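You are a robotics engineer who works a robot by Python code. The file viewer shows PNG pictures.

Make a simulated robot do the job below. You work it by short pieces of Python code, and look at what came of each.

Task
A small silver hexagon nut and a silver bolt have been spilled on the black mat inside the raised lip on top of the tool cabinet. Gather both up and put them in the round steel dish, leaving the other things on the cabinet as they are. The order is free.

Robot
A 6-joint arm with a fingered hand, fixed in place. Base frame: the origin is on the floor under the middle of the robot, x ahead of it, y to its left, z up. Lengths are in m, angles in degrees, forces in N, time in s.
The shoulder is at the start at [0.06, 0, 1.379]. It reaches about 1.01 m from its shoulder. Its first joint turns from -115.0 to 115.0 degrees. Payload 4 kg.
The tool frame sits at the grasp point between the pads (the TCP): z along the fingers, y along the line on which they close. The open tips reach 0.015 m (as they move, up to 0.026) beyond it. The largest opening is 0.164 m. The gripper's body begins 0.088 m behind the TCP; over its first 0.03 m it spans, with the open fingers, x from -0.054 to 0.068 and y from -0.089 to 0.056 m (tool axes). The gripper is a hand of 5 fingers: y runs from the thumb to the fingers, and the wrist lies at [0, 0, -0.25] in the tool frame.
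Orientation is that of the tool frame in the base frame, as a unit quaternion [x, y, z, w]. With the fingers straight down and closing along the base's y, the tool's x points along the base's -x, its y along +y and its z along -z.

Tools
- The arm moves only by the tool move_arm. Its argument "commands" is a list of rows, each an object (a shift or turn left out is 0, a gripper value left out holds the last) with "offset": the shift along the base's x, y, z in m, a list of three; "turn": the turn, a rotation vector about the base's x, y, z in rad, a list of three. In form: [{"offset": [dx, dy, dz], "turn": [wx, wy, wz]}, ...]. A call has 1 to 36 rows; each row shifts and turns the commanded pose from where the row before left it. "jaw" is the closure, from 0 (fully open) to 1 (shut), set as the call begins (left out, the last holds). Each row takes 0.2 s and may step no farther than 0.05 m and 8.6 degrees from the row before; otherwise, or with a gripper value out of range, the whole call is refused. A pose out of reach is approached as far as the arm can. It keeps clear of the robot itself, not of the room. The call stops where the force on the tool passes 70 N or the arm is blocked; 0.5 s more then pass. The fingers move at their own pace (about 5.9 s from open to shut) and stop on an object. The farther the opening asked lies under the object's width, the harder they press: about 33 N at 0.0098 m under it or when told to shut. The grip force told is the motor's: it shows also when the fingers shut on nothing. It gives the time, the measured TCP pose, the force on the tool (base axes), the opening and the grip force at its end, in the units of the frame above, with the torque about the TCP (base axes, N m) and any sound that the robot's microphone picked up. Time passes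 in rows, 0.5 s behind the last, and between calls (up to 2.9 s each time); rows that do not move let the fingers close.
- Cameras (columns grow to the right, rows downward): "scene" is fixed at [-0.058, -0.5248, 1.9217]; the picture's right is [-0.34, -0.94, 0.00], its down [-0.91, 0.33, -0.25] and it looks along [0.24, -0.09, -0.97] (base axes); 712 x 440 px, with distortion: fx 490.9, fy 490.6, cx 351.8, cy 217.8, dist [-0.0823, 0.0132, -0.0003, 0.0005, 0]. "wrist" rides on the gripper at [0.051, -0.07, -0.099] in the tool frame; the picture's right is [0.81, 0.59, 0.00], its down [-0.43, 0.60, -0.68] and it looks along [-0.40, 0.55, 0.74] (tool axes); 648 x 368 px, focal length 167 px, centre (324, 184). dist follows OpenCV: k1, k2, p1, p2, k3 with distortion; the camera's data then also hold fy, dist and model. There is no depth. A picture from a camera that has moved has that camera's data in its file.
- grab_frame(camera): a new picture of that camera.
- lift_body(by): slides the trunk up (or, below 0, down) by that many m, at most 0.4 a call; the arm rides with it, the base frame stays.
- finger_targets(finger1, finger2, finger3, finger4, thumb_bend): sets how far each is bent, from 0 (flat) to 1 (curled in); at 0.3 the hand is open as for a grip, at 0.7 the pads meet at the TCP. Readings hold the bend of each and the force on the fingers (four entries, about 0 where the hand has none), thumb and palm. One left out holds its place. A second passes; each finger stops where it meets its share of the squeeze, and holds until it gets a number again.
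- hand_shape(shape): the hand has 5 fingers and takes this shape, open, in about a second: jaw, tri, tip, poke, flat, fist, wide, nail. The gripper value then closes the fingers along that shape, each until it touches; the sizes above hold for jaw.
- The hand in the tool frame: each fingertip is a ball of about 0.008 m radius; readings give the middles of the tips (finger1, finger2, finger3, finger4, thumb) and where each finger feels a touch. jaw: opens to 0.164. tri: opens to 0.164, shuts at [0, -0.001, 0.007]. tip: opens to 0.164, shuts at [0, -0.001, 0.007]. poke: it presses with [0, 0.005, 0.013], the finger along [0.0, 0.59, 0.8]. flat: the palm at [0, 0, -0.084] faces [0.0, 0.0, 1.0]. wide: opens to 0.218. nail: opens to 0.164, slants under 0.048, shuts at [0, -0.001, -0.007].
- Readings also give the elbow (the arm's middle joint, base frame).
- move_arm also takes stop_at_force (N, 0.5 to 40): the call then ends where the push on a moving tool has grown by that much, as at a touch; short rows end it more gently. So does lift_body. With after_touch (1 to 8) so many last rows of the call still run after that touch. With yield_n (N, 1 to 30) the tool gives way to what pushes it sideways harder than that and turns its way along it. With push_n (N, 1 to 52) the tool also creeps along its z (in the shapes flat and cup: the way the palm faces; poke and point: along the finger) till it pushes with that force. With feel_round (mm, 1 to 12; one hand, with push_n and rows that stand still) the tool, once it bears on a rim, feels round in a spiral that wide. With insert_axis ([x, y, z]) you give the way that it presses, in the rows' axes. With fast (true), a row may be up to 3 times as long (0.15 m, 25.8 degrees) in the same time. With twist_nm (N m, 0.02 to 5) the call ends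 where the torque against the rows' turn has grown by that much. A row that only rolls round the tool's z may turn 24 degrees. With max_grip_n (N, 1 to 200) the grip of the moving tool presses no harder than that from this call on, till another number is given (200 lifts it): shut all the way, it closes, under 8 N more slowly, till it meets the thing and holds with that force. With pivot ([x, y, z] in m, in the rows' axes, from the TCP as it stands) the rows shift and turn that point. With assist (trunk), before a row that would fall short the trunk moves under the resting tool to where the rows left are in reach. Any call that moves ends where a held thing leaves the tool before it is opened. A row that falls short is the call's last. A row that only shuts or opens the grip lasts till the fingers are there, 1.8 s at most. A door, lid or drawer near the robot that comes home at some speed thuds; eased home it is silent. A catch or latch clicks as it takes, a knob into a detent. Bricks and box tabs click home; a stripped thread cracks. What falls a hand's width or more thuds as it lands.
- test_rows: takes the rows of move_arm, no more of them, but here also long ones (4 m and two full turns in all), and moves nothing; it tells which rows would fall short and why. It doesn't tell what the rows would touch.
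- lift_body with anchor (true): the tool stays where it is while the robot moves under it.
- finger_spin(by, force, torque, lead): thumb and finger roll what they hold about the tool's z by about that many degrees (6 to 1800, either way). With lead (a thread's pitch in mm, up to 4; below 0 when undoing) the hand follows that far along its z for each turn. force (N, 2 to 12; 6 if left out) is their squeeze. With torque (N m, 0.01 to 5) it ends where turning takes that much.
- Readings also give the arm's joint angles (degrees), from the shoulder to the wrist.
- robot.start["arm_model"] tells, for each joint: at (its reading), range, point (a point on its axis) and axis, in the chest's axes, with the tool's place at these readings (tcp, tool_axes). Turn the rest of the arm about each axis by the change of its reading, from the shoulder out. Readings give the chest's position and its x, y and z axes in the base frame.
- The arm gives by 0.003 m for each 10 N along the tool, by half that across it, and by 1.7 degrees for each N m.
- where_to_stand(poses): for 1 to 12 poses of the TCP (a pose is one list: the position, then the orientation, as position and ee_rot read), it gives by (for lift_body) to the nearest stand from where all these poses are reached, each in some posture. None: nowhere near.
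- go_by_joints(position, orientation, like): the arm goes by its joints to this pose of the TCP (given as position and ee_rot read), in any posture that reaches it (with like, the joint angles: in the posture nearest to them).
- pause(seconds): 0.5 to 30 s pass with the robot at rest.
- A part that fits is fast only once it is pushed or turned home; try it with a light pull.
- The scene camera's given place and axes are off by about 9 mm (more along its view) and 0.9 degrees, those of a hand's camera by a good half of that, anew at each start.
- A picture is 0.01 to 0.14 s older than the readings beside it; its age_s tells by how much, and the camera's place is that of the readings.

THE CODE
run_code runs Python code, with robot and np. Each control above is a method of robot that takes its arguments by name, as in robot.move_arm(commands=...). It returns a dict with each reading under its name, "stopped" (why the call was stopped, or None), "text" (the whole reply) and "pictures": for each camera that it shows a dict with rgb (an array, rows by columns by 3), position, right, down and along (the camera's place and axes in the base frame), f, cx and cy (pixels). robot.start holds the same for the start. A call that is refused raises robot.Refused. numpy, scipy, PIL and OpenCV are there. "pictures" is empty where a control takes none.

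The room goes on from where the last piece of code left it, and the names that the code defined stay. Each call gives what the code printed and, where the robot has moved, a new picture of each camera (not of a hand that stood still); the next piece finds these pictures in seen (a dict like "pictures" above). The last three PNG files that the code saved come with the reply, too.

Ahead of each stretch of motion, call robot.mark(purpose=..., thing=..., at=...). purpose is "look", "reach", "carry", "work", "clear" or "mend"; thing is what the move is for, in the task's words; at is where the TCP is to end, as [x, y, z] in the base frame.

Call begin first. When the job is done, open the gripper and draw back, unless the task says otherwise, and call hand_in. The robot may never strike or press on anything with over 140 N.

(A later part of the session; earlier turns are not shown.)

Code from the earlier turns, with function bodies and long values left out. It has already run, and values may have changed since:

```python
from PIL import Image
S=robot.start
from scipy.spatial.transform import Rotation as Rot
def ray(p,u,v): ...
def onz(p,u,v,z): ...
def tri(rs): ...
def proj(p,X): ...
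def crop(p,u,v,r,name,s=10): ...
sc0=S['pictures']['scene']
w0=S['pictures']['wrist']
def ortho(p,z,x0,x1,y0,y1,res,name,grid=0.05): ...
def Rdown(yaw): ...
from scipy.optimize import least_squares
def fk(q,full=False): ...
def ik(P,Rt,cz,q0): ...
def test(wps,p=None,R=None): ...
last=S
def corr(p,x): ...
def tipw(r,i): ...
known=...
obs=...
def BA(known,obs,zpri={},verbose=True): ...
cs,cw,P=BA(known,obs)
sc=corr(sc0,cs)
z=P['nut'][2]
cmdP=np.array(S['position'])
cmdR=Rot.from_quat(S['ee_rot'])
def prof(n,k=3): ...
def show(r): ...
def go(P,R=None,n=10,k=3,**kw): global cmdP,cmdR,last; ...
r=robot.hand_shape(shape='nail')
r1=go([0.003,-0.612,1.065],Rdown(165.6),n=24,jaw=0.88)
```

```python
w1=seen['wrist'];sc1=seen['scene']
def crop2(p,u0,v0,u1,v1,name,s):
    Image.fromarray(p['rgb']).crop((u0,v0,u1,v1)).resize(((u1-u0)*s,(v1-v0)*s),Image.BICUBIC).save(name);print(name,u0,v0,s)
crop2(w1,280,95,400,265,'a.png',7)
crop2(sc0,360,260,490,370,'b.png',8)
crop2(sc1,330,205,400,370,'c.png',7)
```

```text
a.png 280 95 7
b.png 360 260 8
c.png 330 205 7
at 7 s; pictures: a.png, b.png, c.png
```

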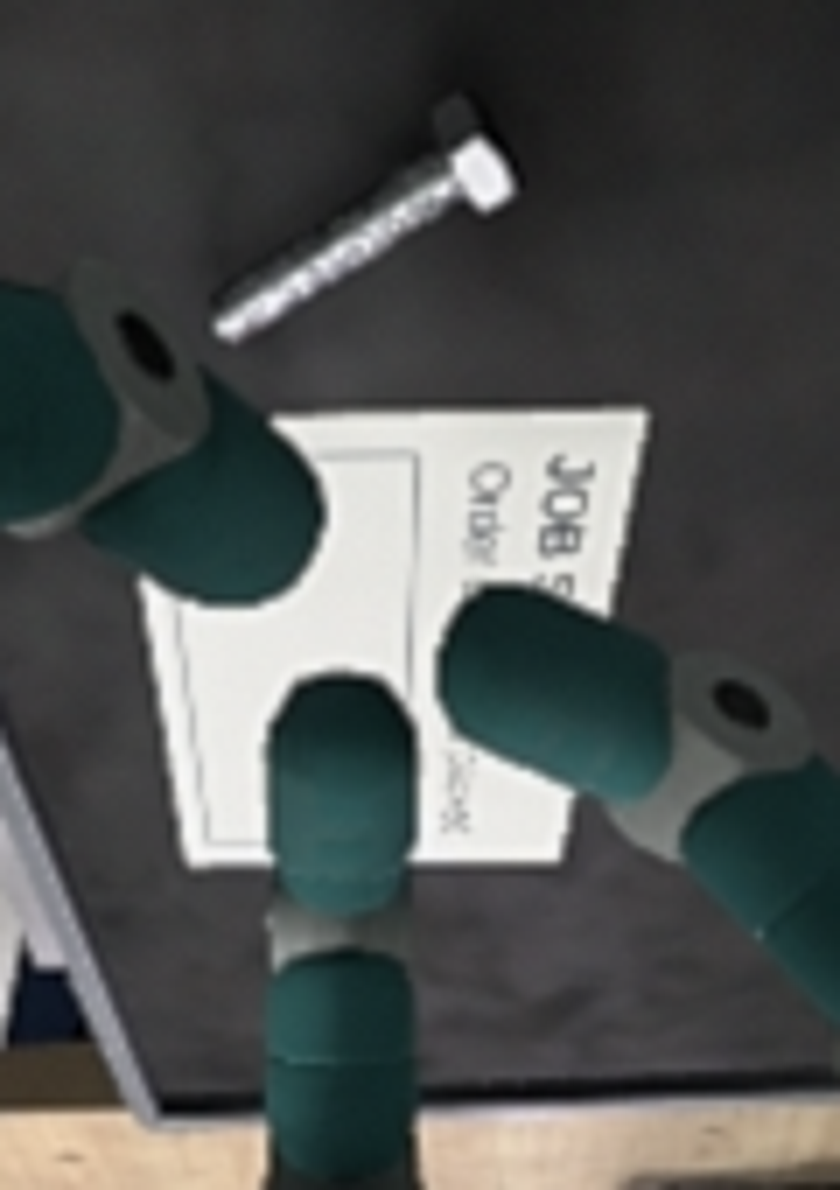

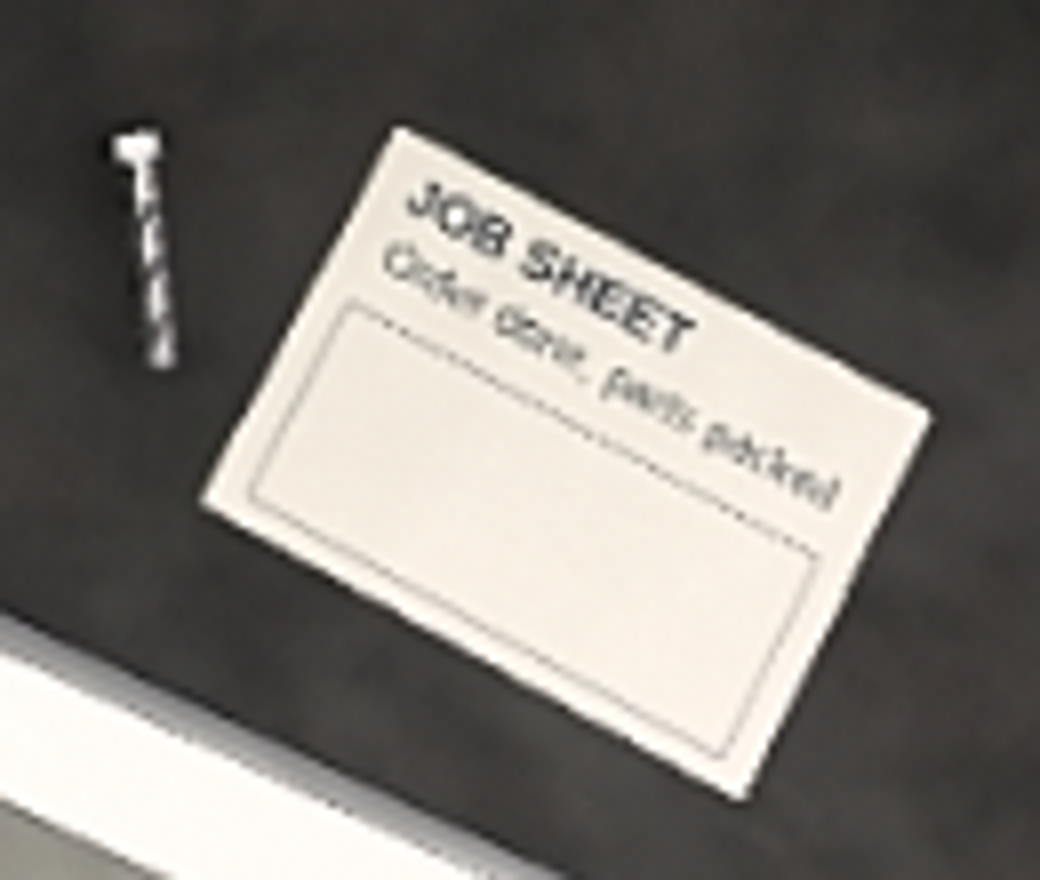

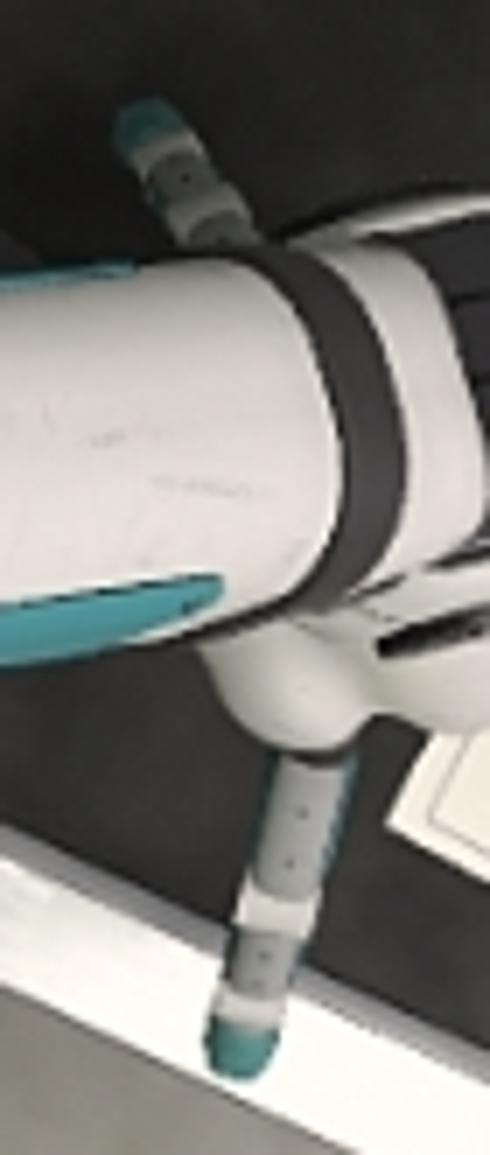

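```python
def px(u0,v0,s): return lambda x,y:(u0+x/s-.5,v0+y/s-.5)
a=px(280,95,7);b=px(360,260,8);c=px(330,205,7)
def toolw(r,t): return np.array(r['position'])+Rot.from_quat(r['ee_rot']).apply(t)
known+=[('s',sc1,toolw(r1,[0.1127,-0.0368,-0.0105]),c(148,132),.7),('s',sc1,toolw(r1,[-0.1125,-0.0368,-0.0105]),c(240,1046),.7),
 ('w',w1,toolw(r1,[0,-0.0178,-0.0078]),a(236,516),1.2),('w',w1,toolw(r1,[0.011,0.015,-0.007]),a(517,662),1.2),('w',w1,toolw(r1,[-0.011,0.015,-0.007]),a(342,742),1.2)]
obs+=[('s',sc0,'p1',b(397,123),.3),('w',w1,'p1',a(652,407),.4),('s',sc0,'p2',b(935,414),.3),('w',w1,'p2',a(562,864),.4),('s',sc0,'p3',b(744,803),.3),('w',w1,'p3',a(187,867),.4),
 ('s',sc0,'p4',b(352,303),.4),('w',w1,'p4',a(418,453),.4),
 ('s',sc0,'head',b(137,146),.6),('w',w1,'head',a(474,153),.6),('s',sc0,'tip',b(164,368),.5),('w',w1,'tip',a(215,320),.7)]
cs,cw,P=BA(known,obs)
```

```text
scene [-0.6403  0.8918 -0.0849] [-0.0001  0.0018 -0.0062] wrist [-0.07   -0.0804  0.1912] [-0.0026 -0.0009  0.0083] cost 9.076878639840906
c1 [ 0.4819 -0.6248  0.9791] [0.009  0.004  0.0114]
head [ 0.0254 -0.6223  0.9722] [0.001  0.0015 0.0048]
nut [ 0.3328 -0.6706  0.9719] [0.0046 0.0028 0.0091]
p1 [ 0.01   -0.6865  0.9619] [0.0008 0.0014 0.0028]
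p2 [-0.1026 -0.7843  0.9609] [0.0013 0.0017 0.0025]
p3 [-0.1715 -0.7045  0.9606] [0.0014 0.0014 0.0024]
p4 [-0.0274 -0.6599  0.96  ] [0.001  0.0013 0.0027]
tip [-0.0266 -0.6097  0.9663] [0.0012 0.0012 0.0033]
res [-0.1 -0.7 -0.3  0.3 -0.3  0.9 -1.  -0.5  0.1 -0.2  1.1  0.8  1.4 -1.1
 -0.3 -0.4 -0.4 -0.1 -0.1  0.3  0.   0.  -0.   0.  -0.1 -0.  -0.  -0.1
  0.1 -0.4 -0.4  0.   0.  -0.1 -0.1 -0.  -0.   0.   0.1  0.  -0.   0.
  0.   0.  -0.3  0.6  0.4  0.  -0.6  0.5  0.7  0.2]
at 7 s; pictures: none, as the robot has not moved
```

```python
for zm in [0.958,0.961,0.964]:
    zp={k:(zm+0.0005,.0003) for k in['p1','p2','p3','p4']};zp.update(head=(zm+.0055,.001),tip=(zm+.003,.001),nut=(zm+.007,.002))
    print(zm);cs,cw,P=BA(known,obs,zp)
zm=0.961
zp={k:(zm+0.0005,.0003) for k in['p1','p2','p3','p4']};zp.update(head=(zm+.0055,.001),tip=(zm+.003,.001),nut=(zm+.007,.002))
cs,cw,P=BA(known,obs,zp,False)
ortho(corr(w1,cw),zm+.004,-0.05,0.05,-0.665,-0.565,0.000125,'a.png',0.01)
ortho(corr(w1,cw),zm+.015,-0.25,0.2,-0.8,-0.35,0.0005,'b.png',0.05)
ortho(corr(sc0,cs),zm+.015,-0.25,0.2,-0.8,-0.35,0.0005,'c.png',0.05);
```

```text
0.958
scene [-0.6324  1.0818 -0.0643] [-0.0021  0.0018 -0.0074] wrist [0.0538 0.1006 0.335 ] [-0.0029 -0.0008  0.0081] cost 11.87912976207407
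c1 [ 0.4858 -0.6269  0.9725] [0.0071 0.0037 0.0078]
head [ 0.0246 -0.625   0.9638] [0.0008 0.0008 0.001 ]
nut [ 0.3353 -0.6733  0.9655] [0.0017 0.0017 0.0019]
p1 [ 0.0098 -0.6886  0.9585] [0.0008 0.0007 0.0003]
p2 [-0.1036 -0.7865  0.9585] [0.0011 0.001  0.0003]
p3 [-0.1727 -0.7059  0.9585] [0.001  0.001  0.0003]
p4 [-0.0276 -0.6609  0.9585] [0.0008 0.0007 0.0003]
tip [-0.0276 -0.6111  0.9613] [0.0009 0.0008 0.0009]
res [ 0.1 -0.8 -0.3  0.3 -0.3  1.  -0.9 -0.5 -0.   0.1  0.3  0.9  0.9 -1.3
 -0.3 -0.1 -0.5  0.1 -0.1  0.5  0.1 -0.2  0.2 -0.1 -0.1 -0.  -0.  -0.1
  0.4 -0.6 -0.7 -0.2  0.2 -0.2 -0.4 -0.3 -0.2  0.1  0.2  0.2 -0.6 -0.2
  0.1  0.5  0.5  1.2  0.4 -0.5 -0.5  1.1  1.1 -0.2  0.1  0.1 -0.  -0.1
  0.3  0.3  0.2]
0.961
scene [-0.5886  0.9596 -0.0749] [-0.0009  0.0025 -0.0064] wrist [-0.1937  0.0071  0.3066] [-0.0028 -0.0012  0.0075] cost 11.034643164538734
c1 [ 0.4839 -0.6256  0.9762] [0.007  0.0037 0.0077]
head [ 0.0249 -0.624   0.9668] [0.0008 0.0008 0.001 ]
nut [ 0.3345 -0.6718  0.9683] [0.0017 0.0017 0.0019]
p1 [ 0.0101 -0.6871  0.9615] [0.0008 0.0007 0.0003]
p2 [-0.1026 -0.7846  0.9615] [0.0011 0.001  0.0003]
p3 [-0.1714 -0.7046  0.9615] [0.001  0.001  0.0003]
p4 [-0.027  -0.6597  0.9614] [0.0008 0.0007 0.0003]
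tip [-0.0269 -0.6103  0.9642] [0.0009 0.0008 0.0009]
res [-0.  -0.7 -0.3  0.3 -0.3  0.9 -1.1 -0.4  0.1 -0.5  0.8  0.9  1.3 -1.
 -0.2 -0.1 -0.6 -0.1 -0.1  0.3  0.1 -0.1  0.1 -0.  -0.1 -0.  -0.  -0.1
  0.3 -0.5 -0.5 -0.1  0.1 -0.2 -0.2 -0.1 -0.2 -0.   0.1  0.4 -0.6 -0.4
  0.   0.6  0.6  1.1  0.4 -0.6 -0.4  0.9  0.9 -0.1  0.   0.  -0.1 -0.2
  0.3  0.2  0.2]
0.964
scene [-0.5431  0.8364 -0.0872] [ 0.0004  0.0032 -0.0053] wrist [-0.4437 -0.0855  0.2774] [-0.0026 -0.0016  0.0069] cost 12.286048269781839
c1 [ 0.482  -0.6243  0.98  ] [0.007  0.0037 0.0077]
head [ 0.0252 -0.623   0.9699] [0.0008 0.0008 0.001 ]
nut [ 0.3336 -0.6704  0.9711] [0.0017 0.0017 0.0019]
p1 [ 0.0105 -0.6857  0.9645] [0.0008 0.0007 0.0003]
p2 [-0.1017 -0.7828  0.9645] [0.0011 0.001  0.0003]
p3 [-0.1701 -0.7033  0.9645] [0.001  0.001  0.0003]
p4 [-0.0263 -0.6585  0.9644] [0.0008 0.0007 0.0003]
tip [-0.0262 -0.6095  0.9672] [0.0009 0.0008 0.0009]
res [-0.2 -0.6 -0.3  0.3 -0.3  0.8 -1.3 -0.4  0.2 -1.1  1.4  0.9  1.7 -0.7
 -0.1 -0.2 -0.6 -0.3 -0.  -0.   0.  -0.1  0.  -0.  -0.1 -0.  -0.  -0.1
  0.1 -0.4 -0.3  0.1 -0.  -0.1 -0.1  0.1 -0.2 -0.1 -0.1  0.5 -0.7 -0.5
 -0.1  0.8  0.6  1.1  0.4 -0.6 -0.4  0.7  0.7 -0.1 -0.  -0.  -0.1 -0.2
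  0.4  0.2  0.1]
at 7 s; pictures: a.png, b.png, c.png
```

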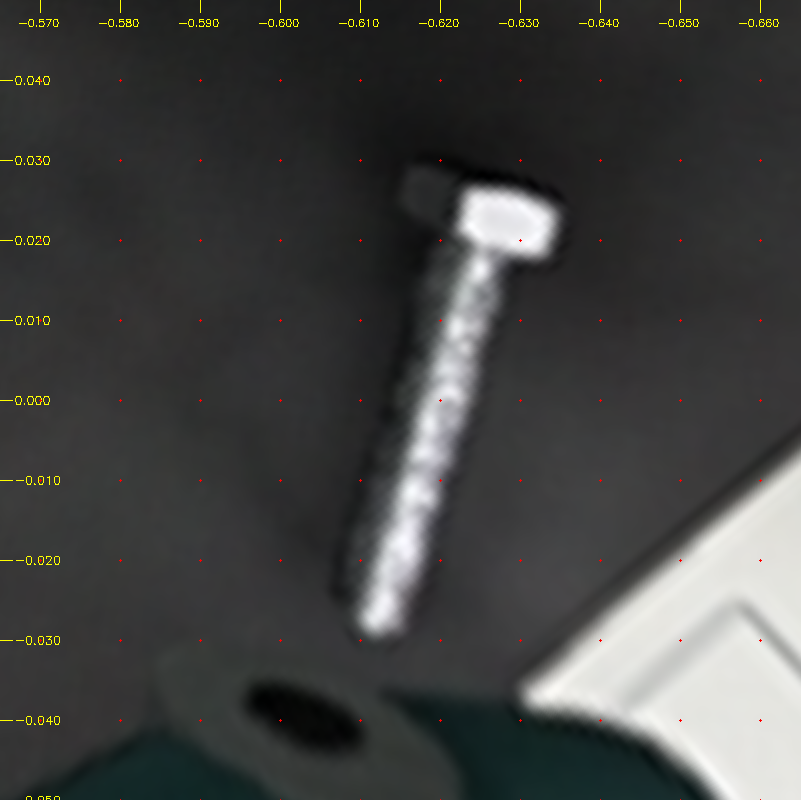

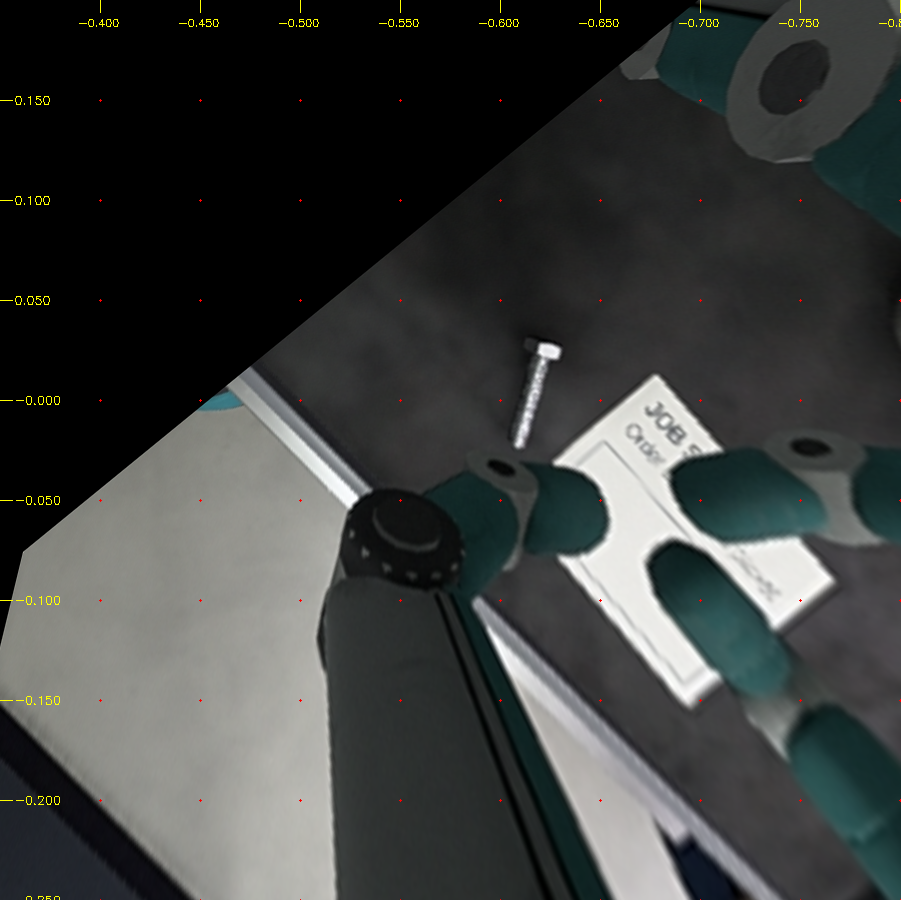

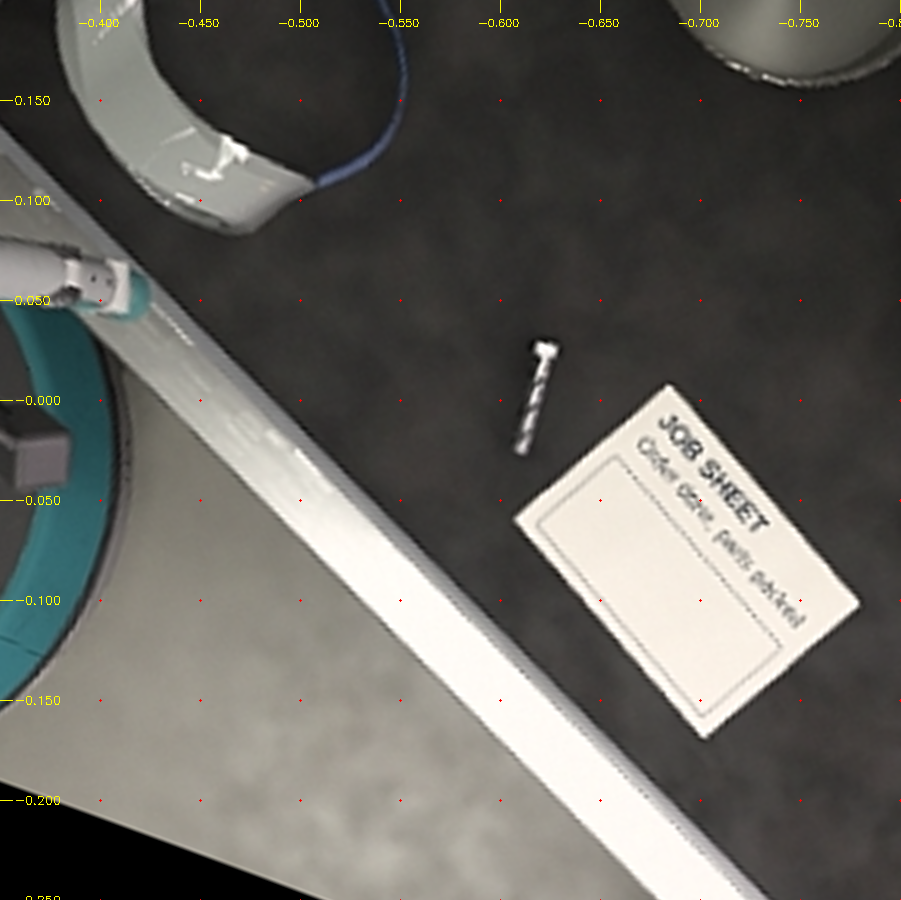

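```python
from scipy.ndimage import map_coordinates
def profile(p,c,t,z,L=0.02):
    nrm=np.array([-t[1],t[0]])  # outward
    out=[]
    ds=np.arange(-0.016,0.04,0.001)
    for d in ds:
        uv=np.array([proj(p,np.r_[c+s*t+d*nrm,z]) for s in np.linspace(-L,L,41)])
        out.append(map_coordinates(p['rgb'].mean(2),[uv[:,1],uv[:,0]],order=1).mean())
    return ds,np.array(out)
t=np.array([0.1,0.0975]);t/=np.linalg.norm(t)
for cc in [np.array([-0.012,-0.499]),np.array([-0.15,-0.6335])]:
    ds,a1=profile(corr(sc0,cs),cc,t,zm);_,a2=profile(corr(w1,cw),cc,t,zm)
    print(cc,'cam d',(corr(w1,cw)['position'][:2]-cc)@np.array([-t[1],t[0]]),corr(w1,cw)['position'][2]-zm,(corr(sc0,cs)['position'][:2]-cc)@np.array([-t[1],t[0]]))
    for d,x,y in zip(ds,a1,a2): print('%3d %4d %4d'%(round(d*1000),x,y),end=' | ')
    print()
crop2(w0,270,0,340,160,'a.png',7)
crop2(sc0,440,340,560,440,'b.png',8)
```

```text
[-0.012 -0.499] cam d -0.09570028677760975 0.19794596480688764 0.017637286485572508
-16   51   51 | -15   51   51 | -14   51   50 | -13   50   50 | -12   50   49 | -11   50   48 | -10   49   48 |  -9   48   47 |  -8   48   47 |  -7   48   46 |  -6   47   46 |  -5   48   45 |  -4   47   45 |  -3   45   45 |  -2   41   41 |  -1   45   37 |   0   68   33 |   1  100   32 |   2  120   31 |   3  126   34 |   4  129   65 |   5  132  112 |   6  133  144 |   7  136  145 |   8  150  134 |   9  175  125 |  10  193  118 |  11  200  116 |  12  203  141 |  13  206  191 |  14  209  205 |  15  207  201 |  16  204  198 |  17  201  196 |  18  200  196 |  19  202  196 |  20  204  177 |  21  206  135 |  22  207  130 |  23  209  137 |  24  212  137 |  25  214  137 |  26  215  137 |  27  214  137 |  28  212  137 |  29  212  137 |  30  213  137 |  31  215  137 |  32  215  138 |  33  215  138 |  34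  214  138 |  35  214  138 |  36  215  138 |  37  216  138 |  38  206  138 |  39  173  139 | 
[-0.15   -0.6335] cam d -0.0957360867845908 0.19794596480688764 0.01760148647859148
-16   63   58 | -15   63   58 | -14   63   57 | -13   64   57 | -12   64   56 | -11   64   56 | -10   64   56 |  -9   64   56 |  -8   64   55 |  -7   64   55 |  -6   64   55 |  -5   62   55 |  -4   58   54 |  -3   59   51 |  -2   79   46 |  -1  114   42 |   0  139   44 |   1  150   61 |   2  157   93 |   3  166  127 |   4  173  144 |   5  178  143 |   6  194  136 |   7  223  130 |   8  245  129 |   9  251  136 |  10  250  155 |  11  250  182 |  12  250  203 |  13  250  211 |  14  250  212 |  15  250  212 |  16  250  212 |  17  250  213 |  18  250  209 |  19  250  196 |  20  250  178 |  21  250  161 |  22  250  147 |  23  250  136 |  24  250  126 |  25  250  115 |  26  250  104 |  27  250   93 |  28  250   82 |  29  250   71 |  30  250   60 |  31  250   49 |  32  250   37 |  33  250   29 |  34  250   25 |  35  251   24 |  36  248   25 |  37  230   26 |  38  192   27 |  39  157   28 | 
a.png 270 0 7
b.png 440 340 8
at 7 s; pictures: a.png, b.png
```

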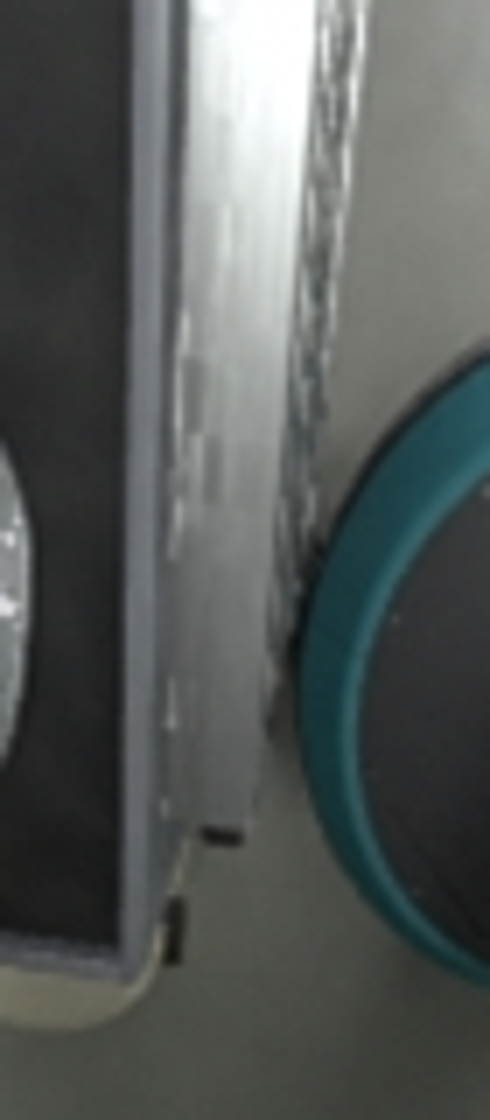

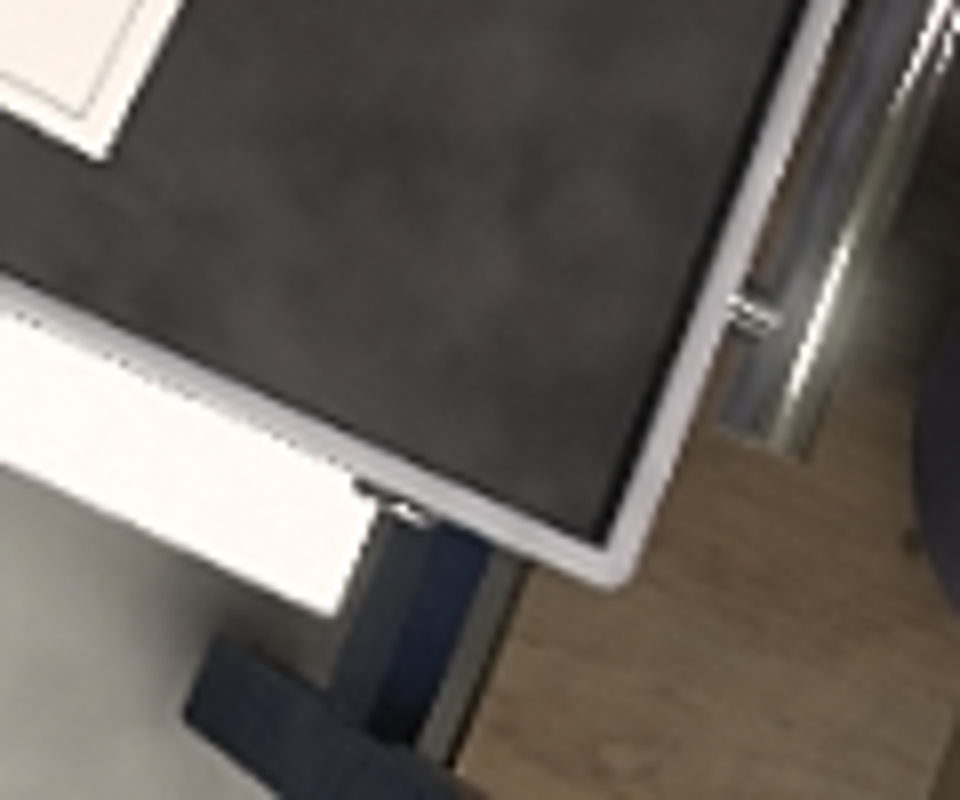

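```python
robot.mark(purpose='reach',thing='silver bolt',at=[-0.0015,-0.6187,0.962])
r2=go([-0.002,-0.6188,0.975],Rdown(165.3),n=8,k=3)
w2=r2['pictures']['wrist'];sc2=r2['pictures']['scene']
crop2(w2,270,110,400,230,'a.png',8)
crop2(sc2,330,205,400,370,'c.png',7)
ortho(corr(w2,cw),zm+.005,-0.05,0.05,-0.665,-0.565,0.000125,'b.png',0.01);
```

```text
time: 8.7
position: [0.0003, -0.6191, 0.9753]
ee_rot: [0.992, -0.127, -0.002, -0.003]
force: [0.4, -0.3, -0.2]
torque: [0.01, 0.06, -0.06]
opening: 0.0198
grasp_force: 0.0
shape: nail
bend: [0.0, 0.71, 0.71, 0.0, 0.59]
finger forces: [0.0, 0.0, 0.1, 0.0, 0.0, 0.0]
fingertips: [[0.1131, -0.0372, -0.0113], [0.0112, 0.0145, -0.0072], [-0.0107, 0.0153, -0.0064], [-0.1122, -0.037, -0.0107], [-0.0004, -0.0178, -0.0082]]
joint angles: [95.5, 62.2, 0.0, 77.3, -0.2, 40.8, 9.3]
elbow: [0.0296, -0.3279, 1.51]
joints allow a turn about the tool's z of: [160.0, -180.0]
trunk travel left (down, up): [-0.907, 0.083]
chest position: [-0.0025, -0.0022, 1.3788]
chest axes: [[1.0, 0.0, 0.0006], [0.0, 1.0, 0.0018], [-0.0006, -0.0018, 1.0]]
Traceback (most recent call last):
  File "code13", line 4, in <module>
    w2=r2['pictures']['wrist'];sc2=r2['pictures']['scene']
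       ~~~~~~~~~~~~~~^^^^^^^^^
KeyError: 'wrist'
at 9 s; pictures: scene, wrist
```

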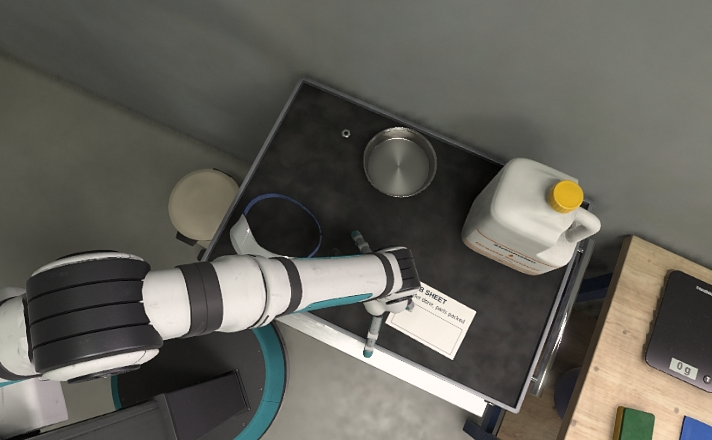

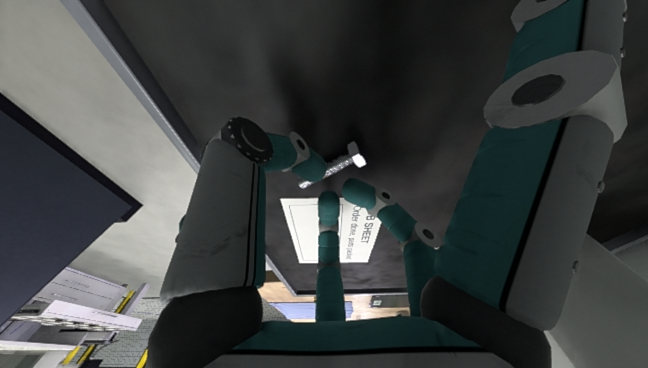

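```python
w2=seen['wrist'];sc2=seen['scene']
crop2(w2,270,130,400,275,'a.png',8)
crop2(sc2,330,205,400,370,'c.png',7)
ortho(corr(w2,cw),zm+.005,-0.05,0.05,-0.665,-0.565,0.000125,'b.png',0.01);
print(w2['position'],toolw(r2,[0.051,-0.07,-0.099]),w1['position'],toolw(r1,[0.051,-0.07,-0.099]),w0['position'],toolw(S,[0.051,-0.07,-0.099]))
```

```text
a.png 270 130 8
c.png 330 205 7
[ 0.0646 -0.5648  1.0749] [ 0.0676 -0.5648  1.0744] [ 0.0691 -0.558   1.1653] [ 0.0709 -0.5573  1.163 ] [-0.0346 -0.4282  1.3816] [-0.0352 -0.4284  1.38  ]
at 9 s; pictures: a.png, c.png, b.png
```

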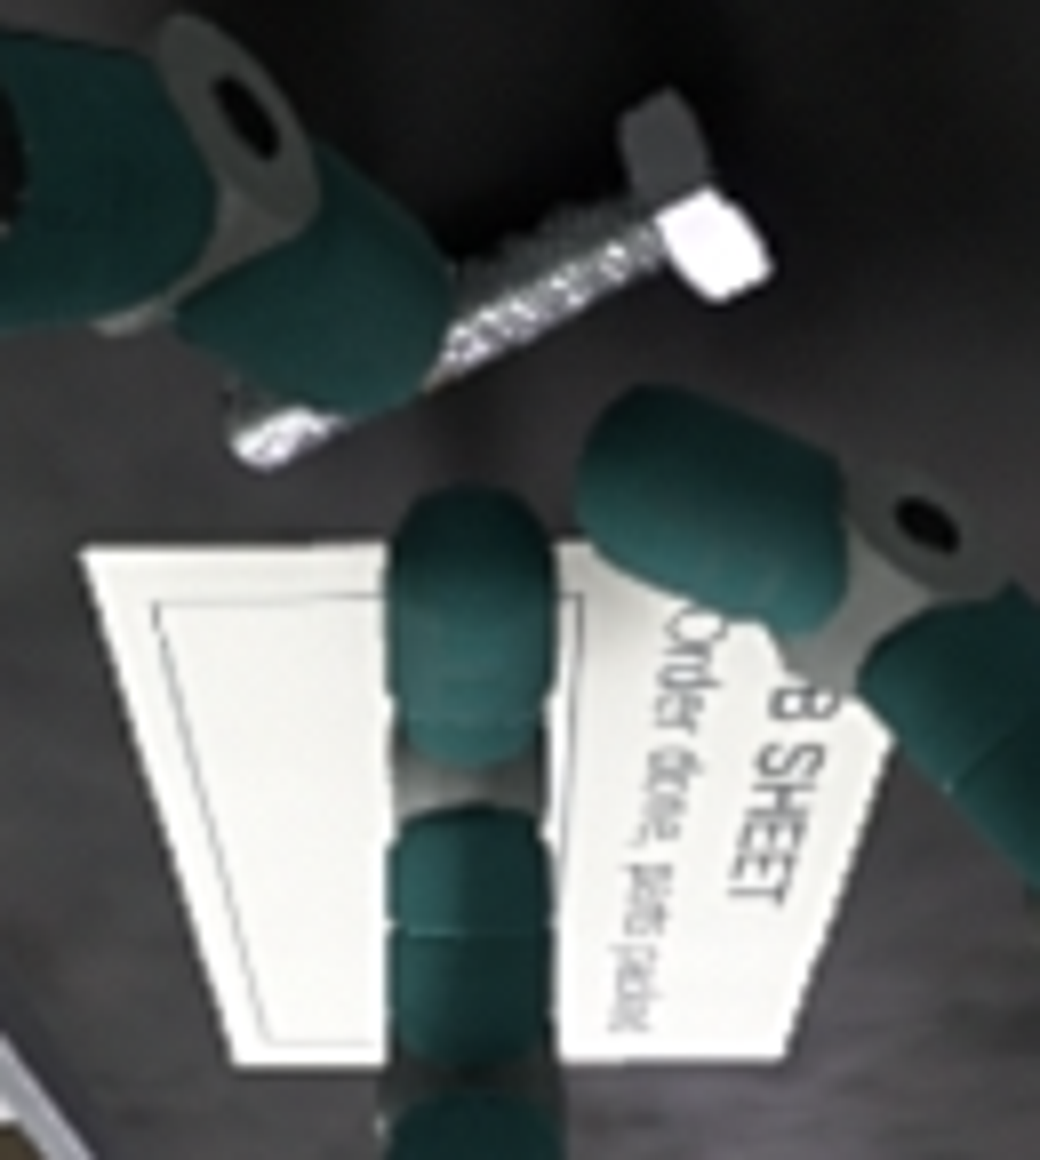

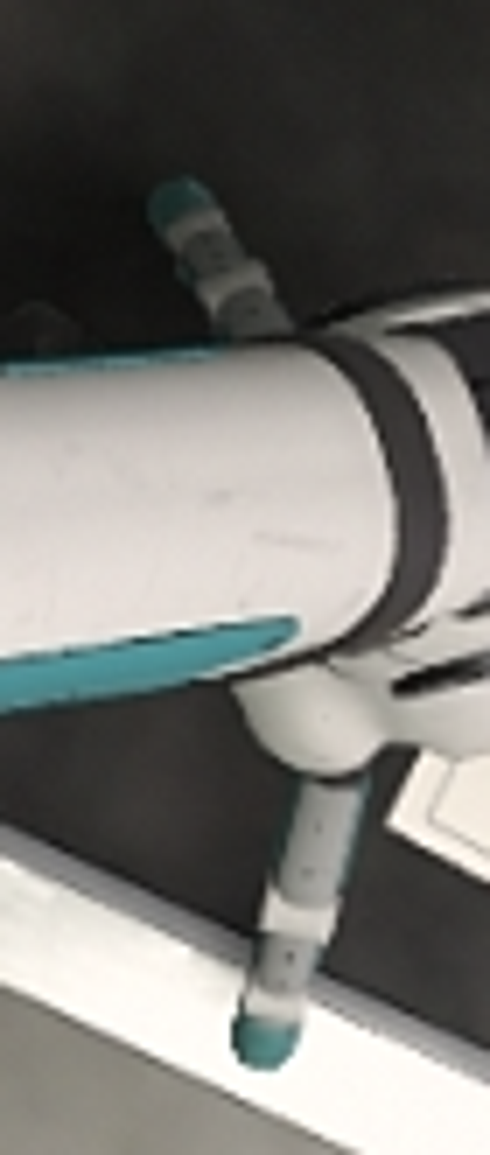

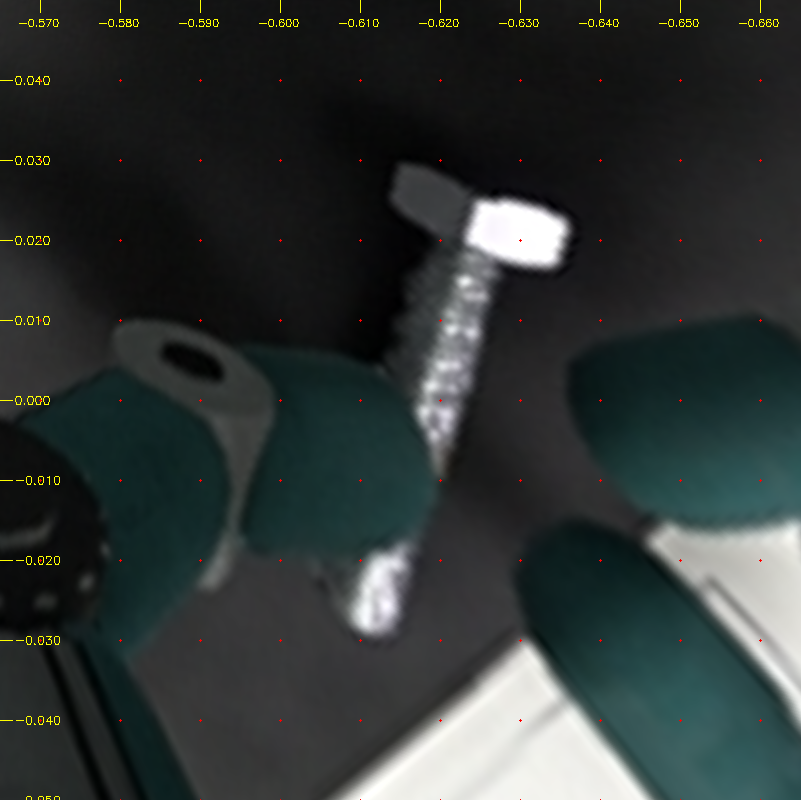

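```python
rows=[{'offset':[0,0,-0.004]}]*2+[{'offset':[0,0,-0.002]}]*6
last=r3=robot.move_arm(commands=rows,stop_at_force=2.5,max_grip_n=5);show(r3)
```

```text
time: 10.8
position: [-0.0014, -0.6193, 0.9605]
ee_rot: [0.992, -0.127, -0.002, -0.003]
force: [0.0, 0.3, 1.0]
torque: [0.01, -0.03, -0.02]
opening: 0.0199
grasp_force: 0.0
shape: nail
bend: [0.0, 0.71, 0.71, 0.0, 0.59]
finger forces: [0.1, 0.4, 0.3, 0.0, 0.0, 0.0]
fingertips: [[0.1131, -0.0372, -0.0113], [0.0108, 0.0141, -0.0061], [-0.0103, 0.0147, -0.0073], [-0.1122, -0.037, -0.0107], [-0.0004, -0.0178, -0.0082]]
touch: [-, [0.0116, 0.0144, 0.0012], -, -, -]
joint angles: [95.5, 64.0, 0.0, 76.4, -0.2, 39.8, 9.2]
elbow: [0.0295, -0.3332, 1.4994]
joints allow a turn about the tool's z of: [160.0, -180.0]
trunk travel left (down, up): [-0.907, 0.083]
chest position: [-0.0025, -0.0021, 1.3787]
chest axes: [[1.0, 0.0, 0.0006], [0.0, 1.0, 0.0017], [-0.0006, -0.0017, 1.0]]
stopped in row 8: the force on the tool changed by as much as was asked; the commanded pose now lies on the row's line, as far along as the tool got
at 11 s; pictures: scene, wrist
```

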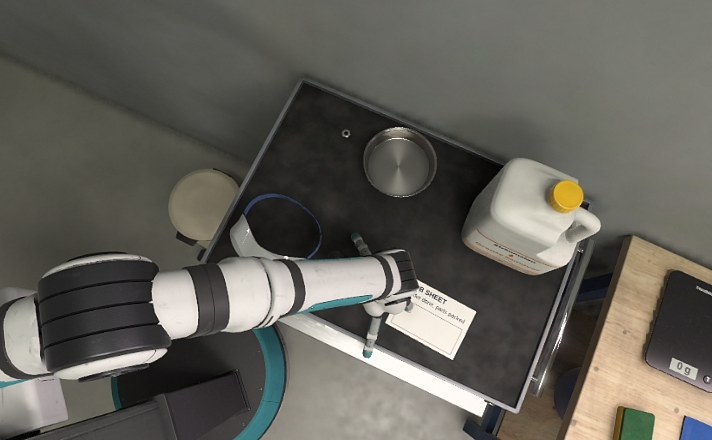

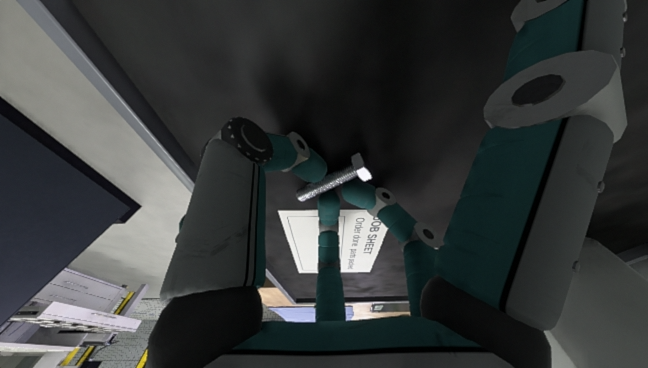

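```python
w3=seen['wrist']
Z={'offset':[0,0,0]}
r=robot.move_arm(commands=[Z]*2,push_n=3);show(r)
last=r4=robot.move_arm(commands=[Z]*4,jaw=1,max_grip_n=5,push_n=3);show(r4)
```

```text
time: 11.5
position: [-0.0006, -0.6201, 0.96]
ee_rot: [0.992, -0.127, -0.002, -0.002]
force: [1.2, -0.8, 3.2]
mean force: [-0.45, -0.13, 2.47]
torque: [-0.05, 0.0, -0.03]
opening: 0.0199
grasp_force: 0.1
shape: nail
bend: [0.0, 0.71, 0.71, 0.0, 0.59]
finger forces: [0.0, 2.0, 1.6, 0.1, 0.6, 0.0]
fingertips: [[0.1131, -0.0372, -0.0113], [0.0105, 0.0136, -0.0075], [-0.0104, 0.0133, -0.0079], [-0.1122, -0.037, -0.0107], [-0.0004, -0.0178, -0.0082]]
touch: [-, [0.0109, 0.0136, -0.0004], [-0.0107, 0.014, 0.0004], -, [-0.0002, -0.0178, -0.0004]]
joint angles: [95.5, 64.0, 0.0, 76.5, -0.3, 39.7, 9.2]
elbow: [0.027, -0.3319, 1.4967]
joints allow a turn about the tool's z of: [160.0, -180.0]
trunk travel left (down, up): [-0.907, 0.083]
chest position: [-0.0025, -0.0018, 1.3788]
chest axes: [[1.0, 0.0, 0.0006], [0.0, 1.0, 0.0015], [-0.0006, -0.0015, 1.0]]
time: 13.1
position: [-0.0011, -0.6179, 0.9608]
ee_rot: [0.992, -0.127, 0.001, -0.005]
force: [-1.5, 1.7, 4.8]
mean force: [-0.53, 0.1, 3.24]
torque: [0.12, -0.1, -0.04]
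opening: 0.009
grasp_force: 4.6
shape: nail
bend: [0.11, 0.73, 0.73, 0.11, 0.62]
finger forces: [2.6, 3.0, 2.5, 2.9, 3.9, 0.0]
fingertips: [[0.1079, -0.0334, -0.0047], [0.0068, 0.0099, -0.0071], [-0.0069, 0.01, -0.0075], [-0.1073, -0.0349, -0.006], [0.0001, -0.0123, -0.0075]]
touch: [[0.1066, -0.0337, 0.0006], [0.0048, 0.0044, -0.0077], [-0.0052, 0.0052, -0.0064], [-0.0975, -0.0309, -0.0089], [-0.0003, -0.0059, -0.0075]]
joint angles: [95.6, 64.0, 0.0, 76.5, 0.0, 39.9, 8.9]
elbow: [0.0256, -0.3312, 1.5009]
joints allow a turn about the tool's z of: [160.0, -180.0]
trunk travel left (down, up): [-0.907, 0.083]
chest position: [-0.0027, -0.0016, 1.3788]
chest axes: [[1.0, -0.0001, 0.0007], [0.0001, 1.0, 0.0014], [-0.0007, -0.0014, 1.0]]
at 13 s; pictures: scene, wrist
```

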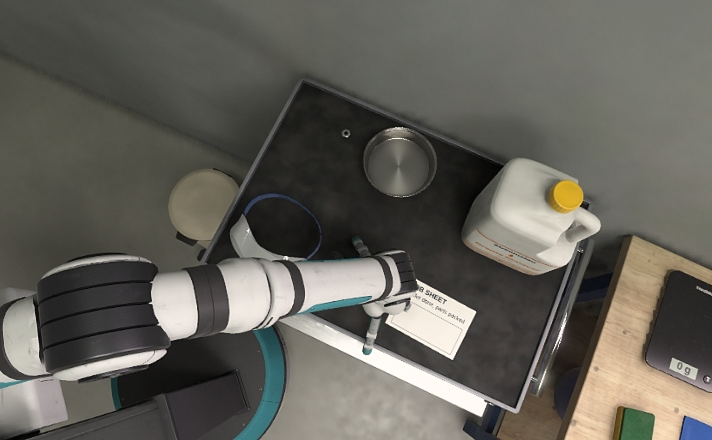

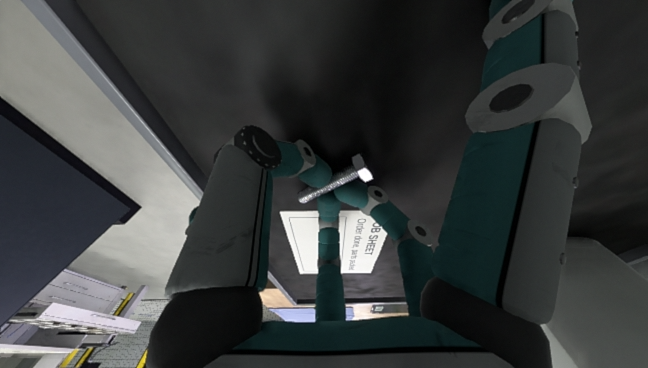

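```python
w4=seen['wrist']
robot.mark(purpose='carry',thing='silver bolt',at=[-0.001,-0.619,1.01])
last=r5=robot.move_arm(commands=[{'offset':[0,0,0.008]}]*6);show(r5)
```

```text
time: 14.8
position: [-0.0007, -0.6177, 1.0087]
ee_rot: [0.992, -0.127, -0.002, -0.003]
force: [-0.2, 0.7, -0.5]
torque: [0.01, 0.02, -0.01]
opening: 0.0089
grasp_force: 4.8
shape: nail
bend: [0.2, 0.74, 0.73, 0.19, 0.62]
finger forces: [0.0, 2.5, 2.3, 0.1, 3.3, 0.0]
fingertips: [[0.0974, -0.0316, 0.0012], [0.0068, 0.0101, -0.0078], [-0.0069, 0.01, -0.0075], [-0.0983, -0.0323, 0.0006], [0.0002, -0.0128, -0.0071]]
touch: [-, [0.0055, 0.0046, -0.0074], [-0.0056, 0.0051, -0.0073], -, [0.0001, -0.0061, -0.0077]]
joint angles: [95.5, 58.0, 0.0, 79.7, -0.2, 42.5, 9.3]
elbow: [0.0284, -0.3163, 1.5332]
joints allow a turn about the tool's z of: [160.0, -180.0]
trunk travel left (down, up): [-0.907, 0.083]
chest position: [-0.0025, -0.0021, 1.3788]
chest axes: [[1.0, 0.0, 0.0006], [0.0, 1.0, 0.0017], [-0.0006, -0.0017, 1.0]]
at 15 s; pictures: scene, wrist
```

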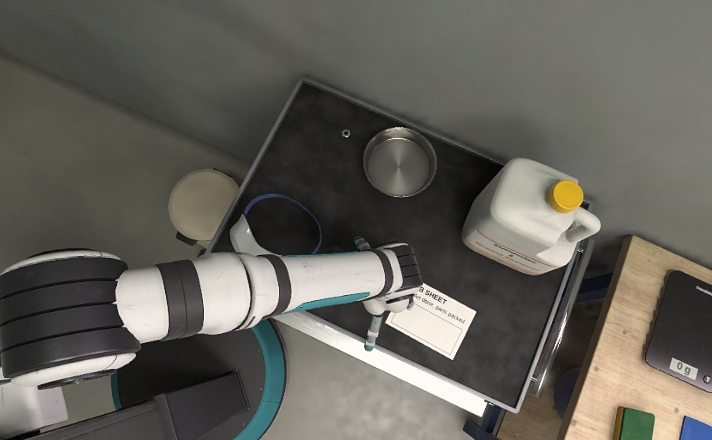

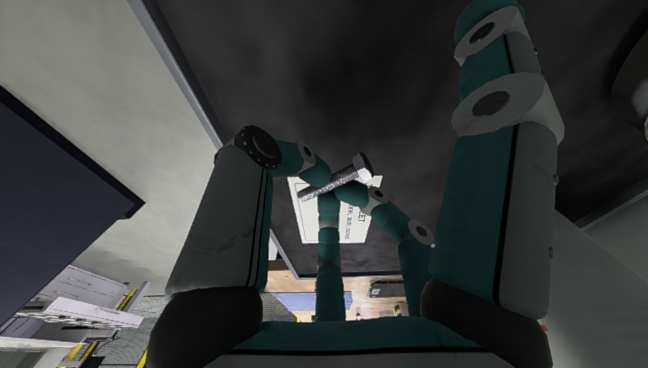

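```python
w5=seen['wrist'];sc5=seen['scene']
zm=0.9598
a=px(270,130,8);b=px(360,260,8);c=px(330,205,7)
obs+=[('w',w2,'p2',a(783,1063),.5),('w',w2,'p3',a(235,1067),.5),('w',w2,'p4',a(582,594),.5),('w',w2,'p5',a(78,547),.5),('s',sc0,'p5',b(198,503),.3)]
known+=[('s',sc2,toolw(r2,[0.1127,-0.0368,-0.0105])-[.0015,0,0],c(181,209),.7),('s',sc2,toolw(r2,[-0.1125,-0.0368,-0.0105])-[.0015,0,0],c(265,1038),.7)]
zp={k:(zm+0.0005,.0003) for k in['p1','p2','p3','p4','p5']};zp.update(head=(zm+.0065,.001),tip=(zm+.004,.001),nut=(zm+.007,.002))
cs,cw,P=BA(known,obs,zp)
crop2(sc0,335,115,445,205,'a.png',10)
crop2(w5,200,100,460,300,'b.png',4)
ortho(corr(sc0,cs),zm+.005,-0.05,0.52,-0.98,-0.45,0.0005,'c.png',0.05);
```

```text
scene [-0.5584  0.9244  0.0045] [-0.0002  0.0029 -0.007 ] wrist [-0.0495  0.0396  0.2243] [-0.0029 -0.0007  0.0071] cost 15.034658268833036
c1 [ 0.4842 -0.626   0.9765] [0.0069 0.0036 0.0077]
head [ 0.025  -0.6239  0.9666] [0.0007 0.0008 0.001 ]
nut [ 0.335  -0.6727  0.9682] [0.0017 0.0016 0.0019]
p1 [ 0.0101 -0.6875  0.9603] [0.0007 0.0006 0.0003]
p2 [-0.1029 -0.7849  0.9603] [0.0009 0.0009 0.0003]
p3 [-0.1718 -0.7045  0.9603] [0.0009 0.0008 0.0003]
p4 [-0.0271 -0.6597  0.9602] [0.0006 0.0006 0.0003]
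p5 [-0.0592 -0.6069  0.9602] [0.0006 0.0006 0.0003]
tip [-0.0269 -0.6102  0.964 ] [0.0008 0.0008 0.0009]
res [ 0.1 -0.8 -0.3  0.2 -0.3  1.  -0.9 -0.5 -0.  -0.5  0.7  0.9  1.4 -1.2
 -0.1 -0.4 -0.7 -0.3 -0.1  0.  -0.5  1.4 -0.   0.1  0.4 -0.5  0.5 -0.2
 -0.1 -0.  -0.  -0.1  0.6 -0.7 -0.8 -0.4  0.3 -0.4 -0.8 -0.6 -0.1  0.1
 -0.5 -0.4 -0.7 -0.2 -0.5 -0.1  0.5  1.   0.4 -0.5 -0.4  0.9  0.9 -0.1
  0.2  0.6  0.7  0.6  0.6  0.8  0.2  0.6 -0.6 -0.   0.1 -0.1 -0.1 -0.3
 -0.2  0.3  0.2  0.7]
a.png 335 115 10
b.png 200 100 4
at 15 s; pictures: a.png, b.png, c.png
```

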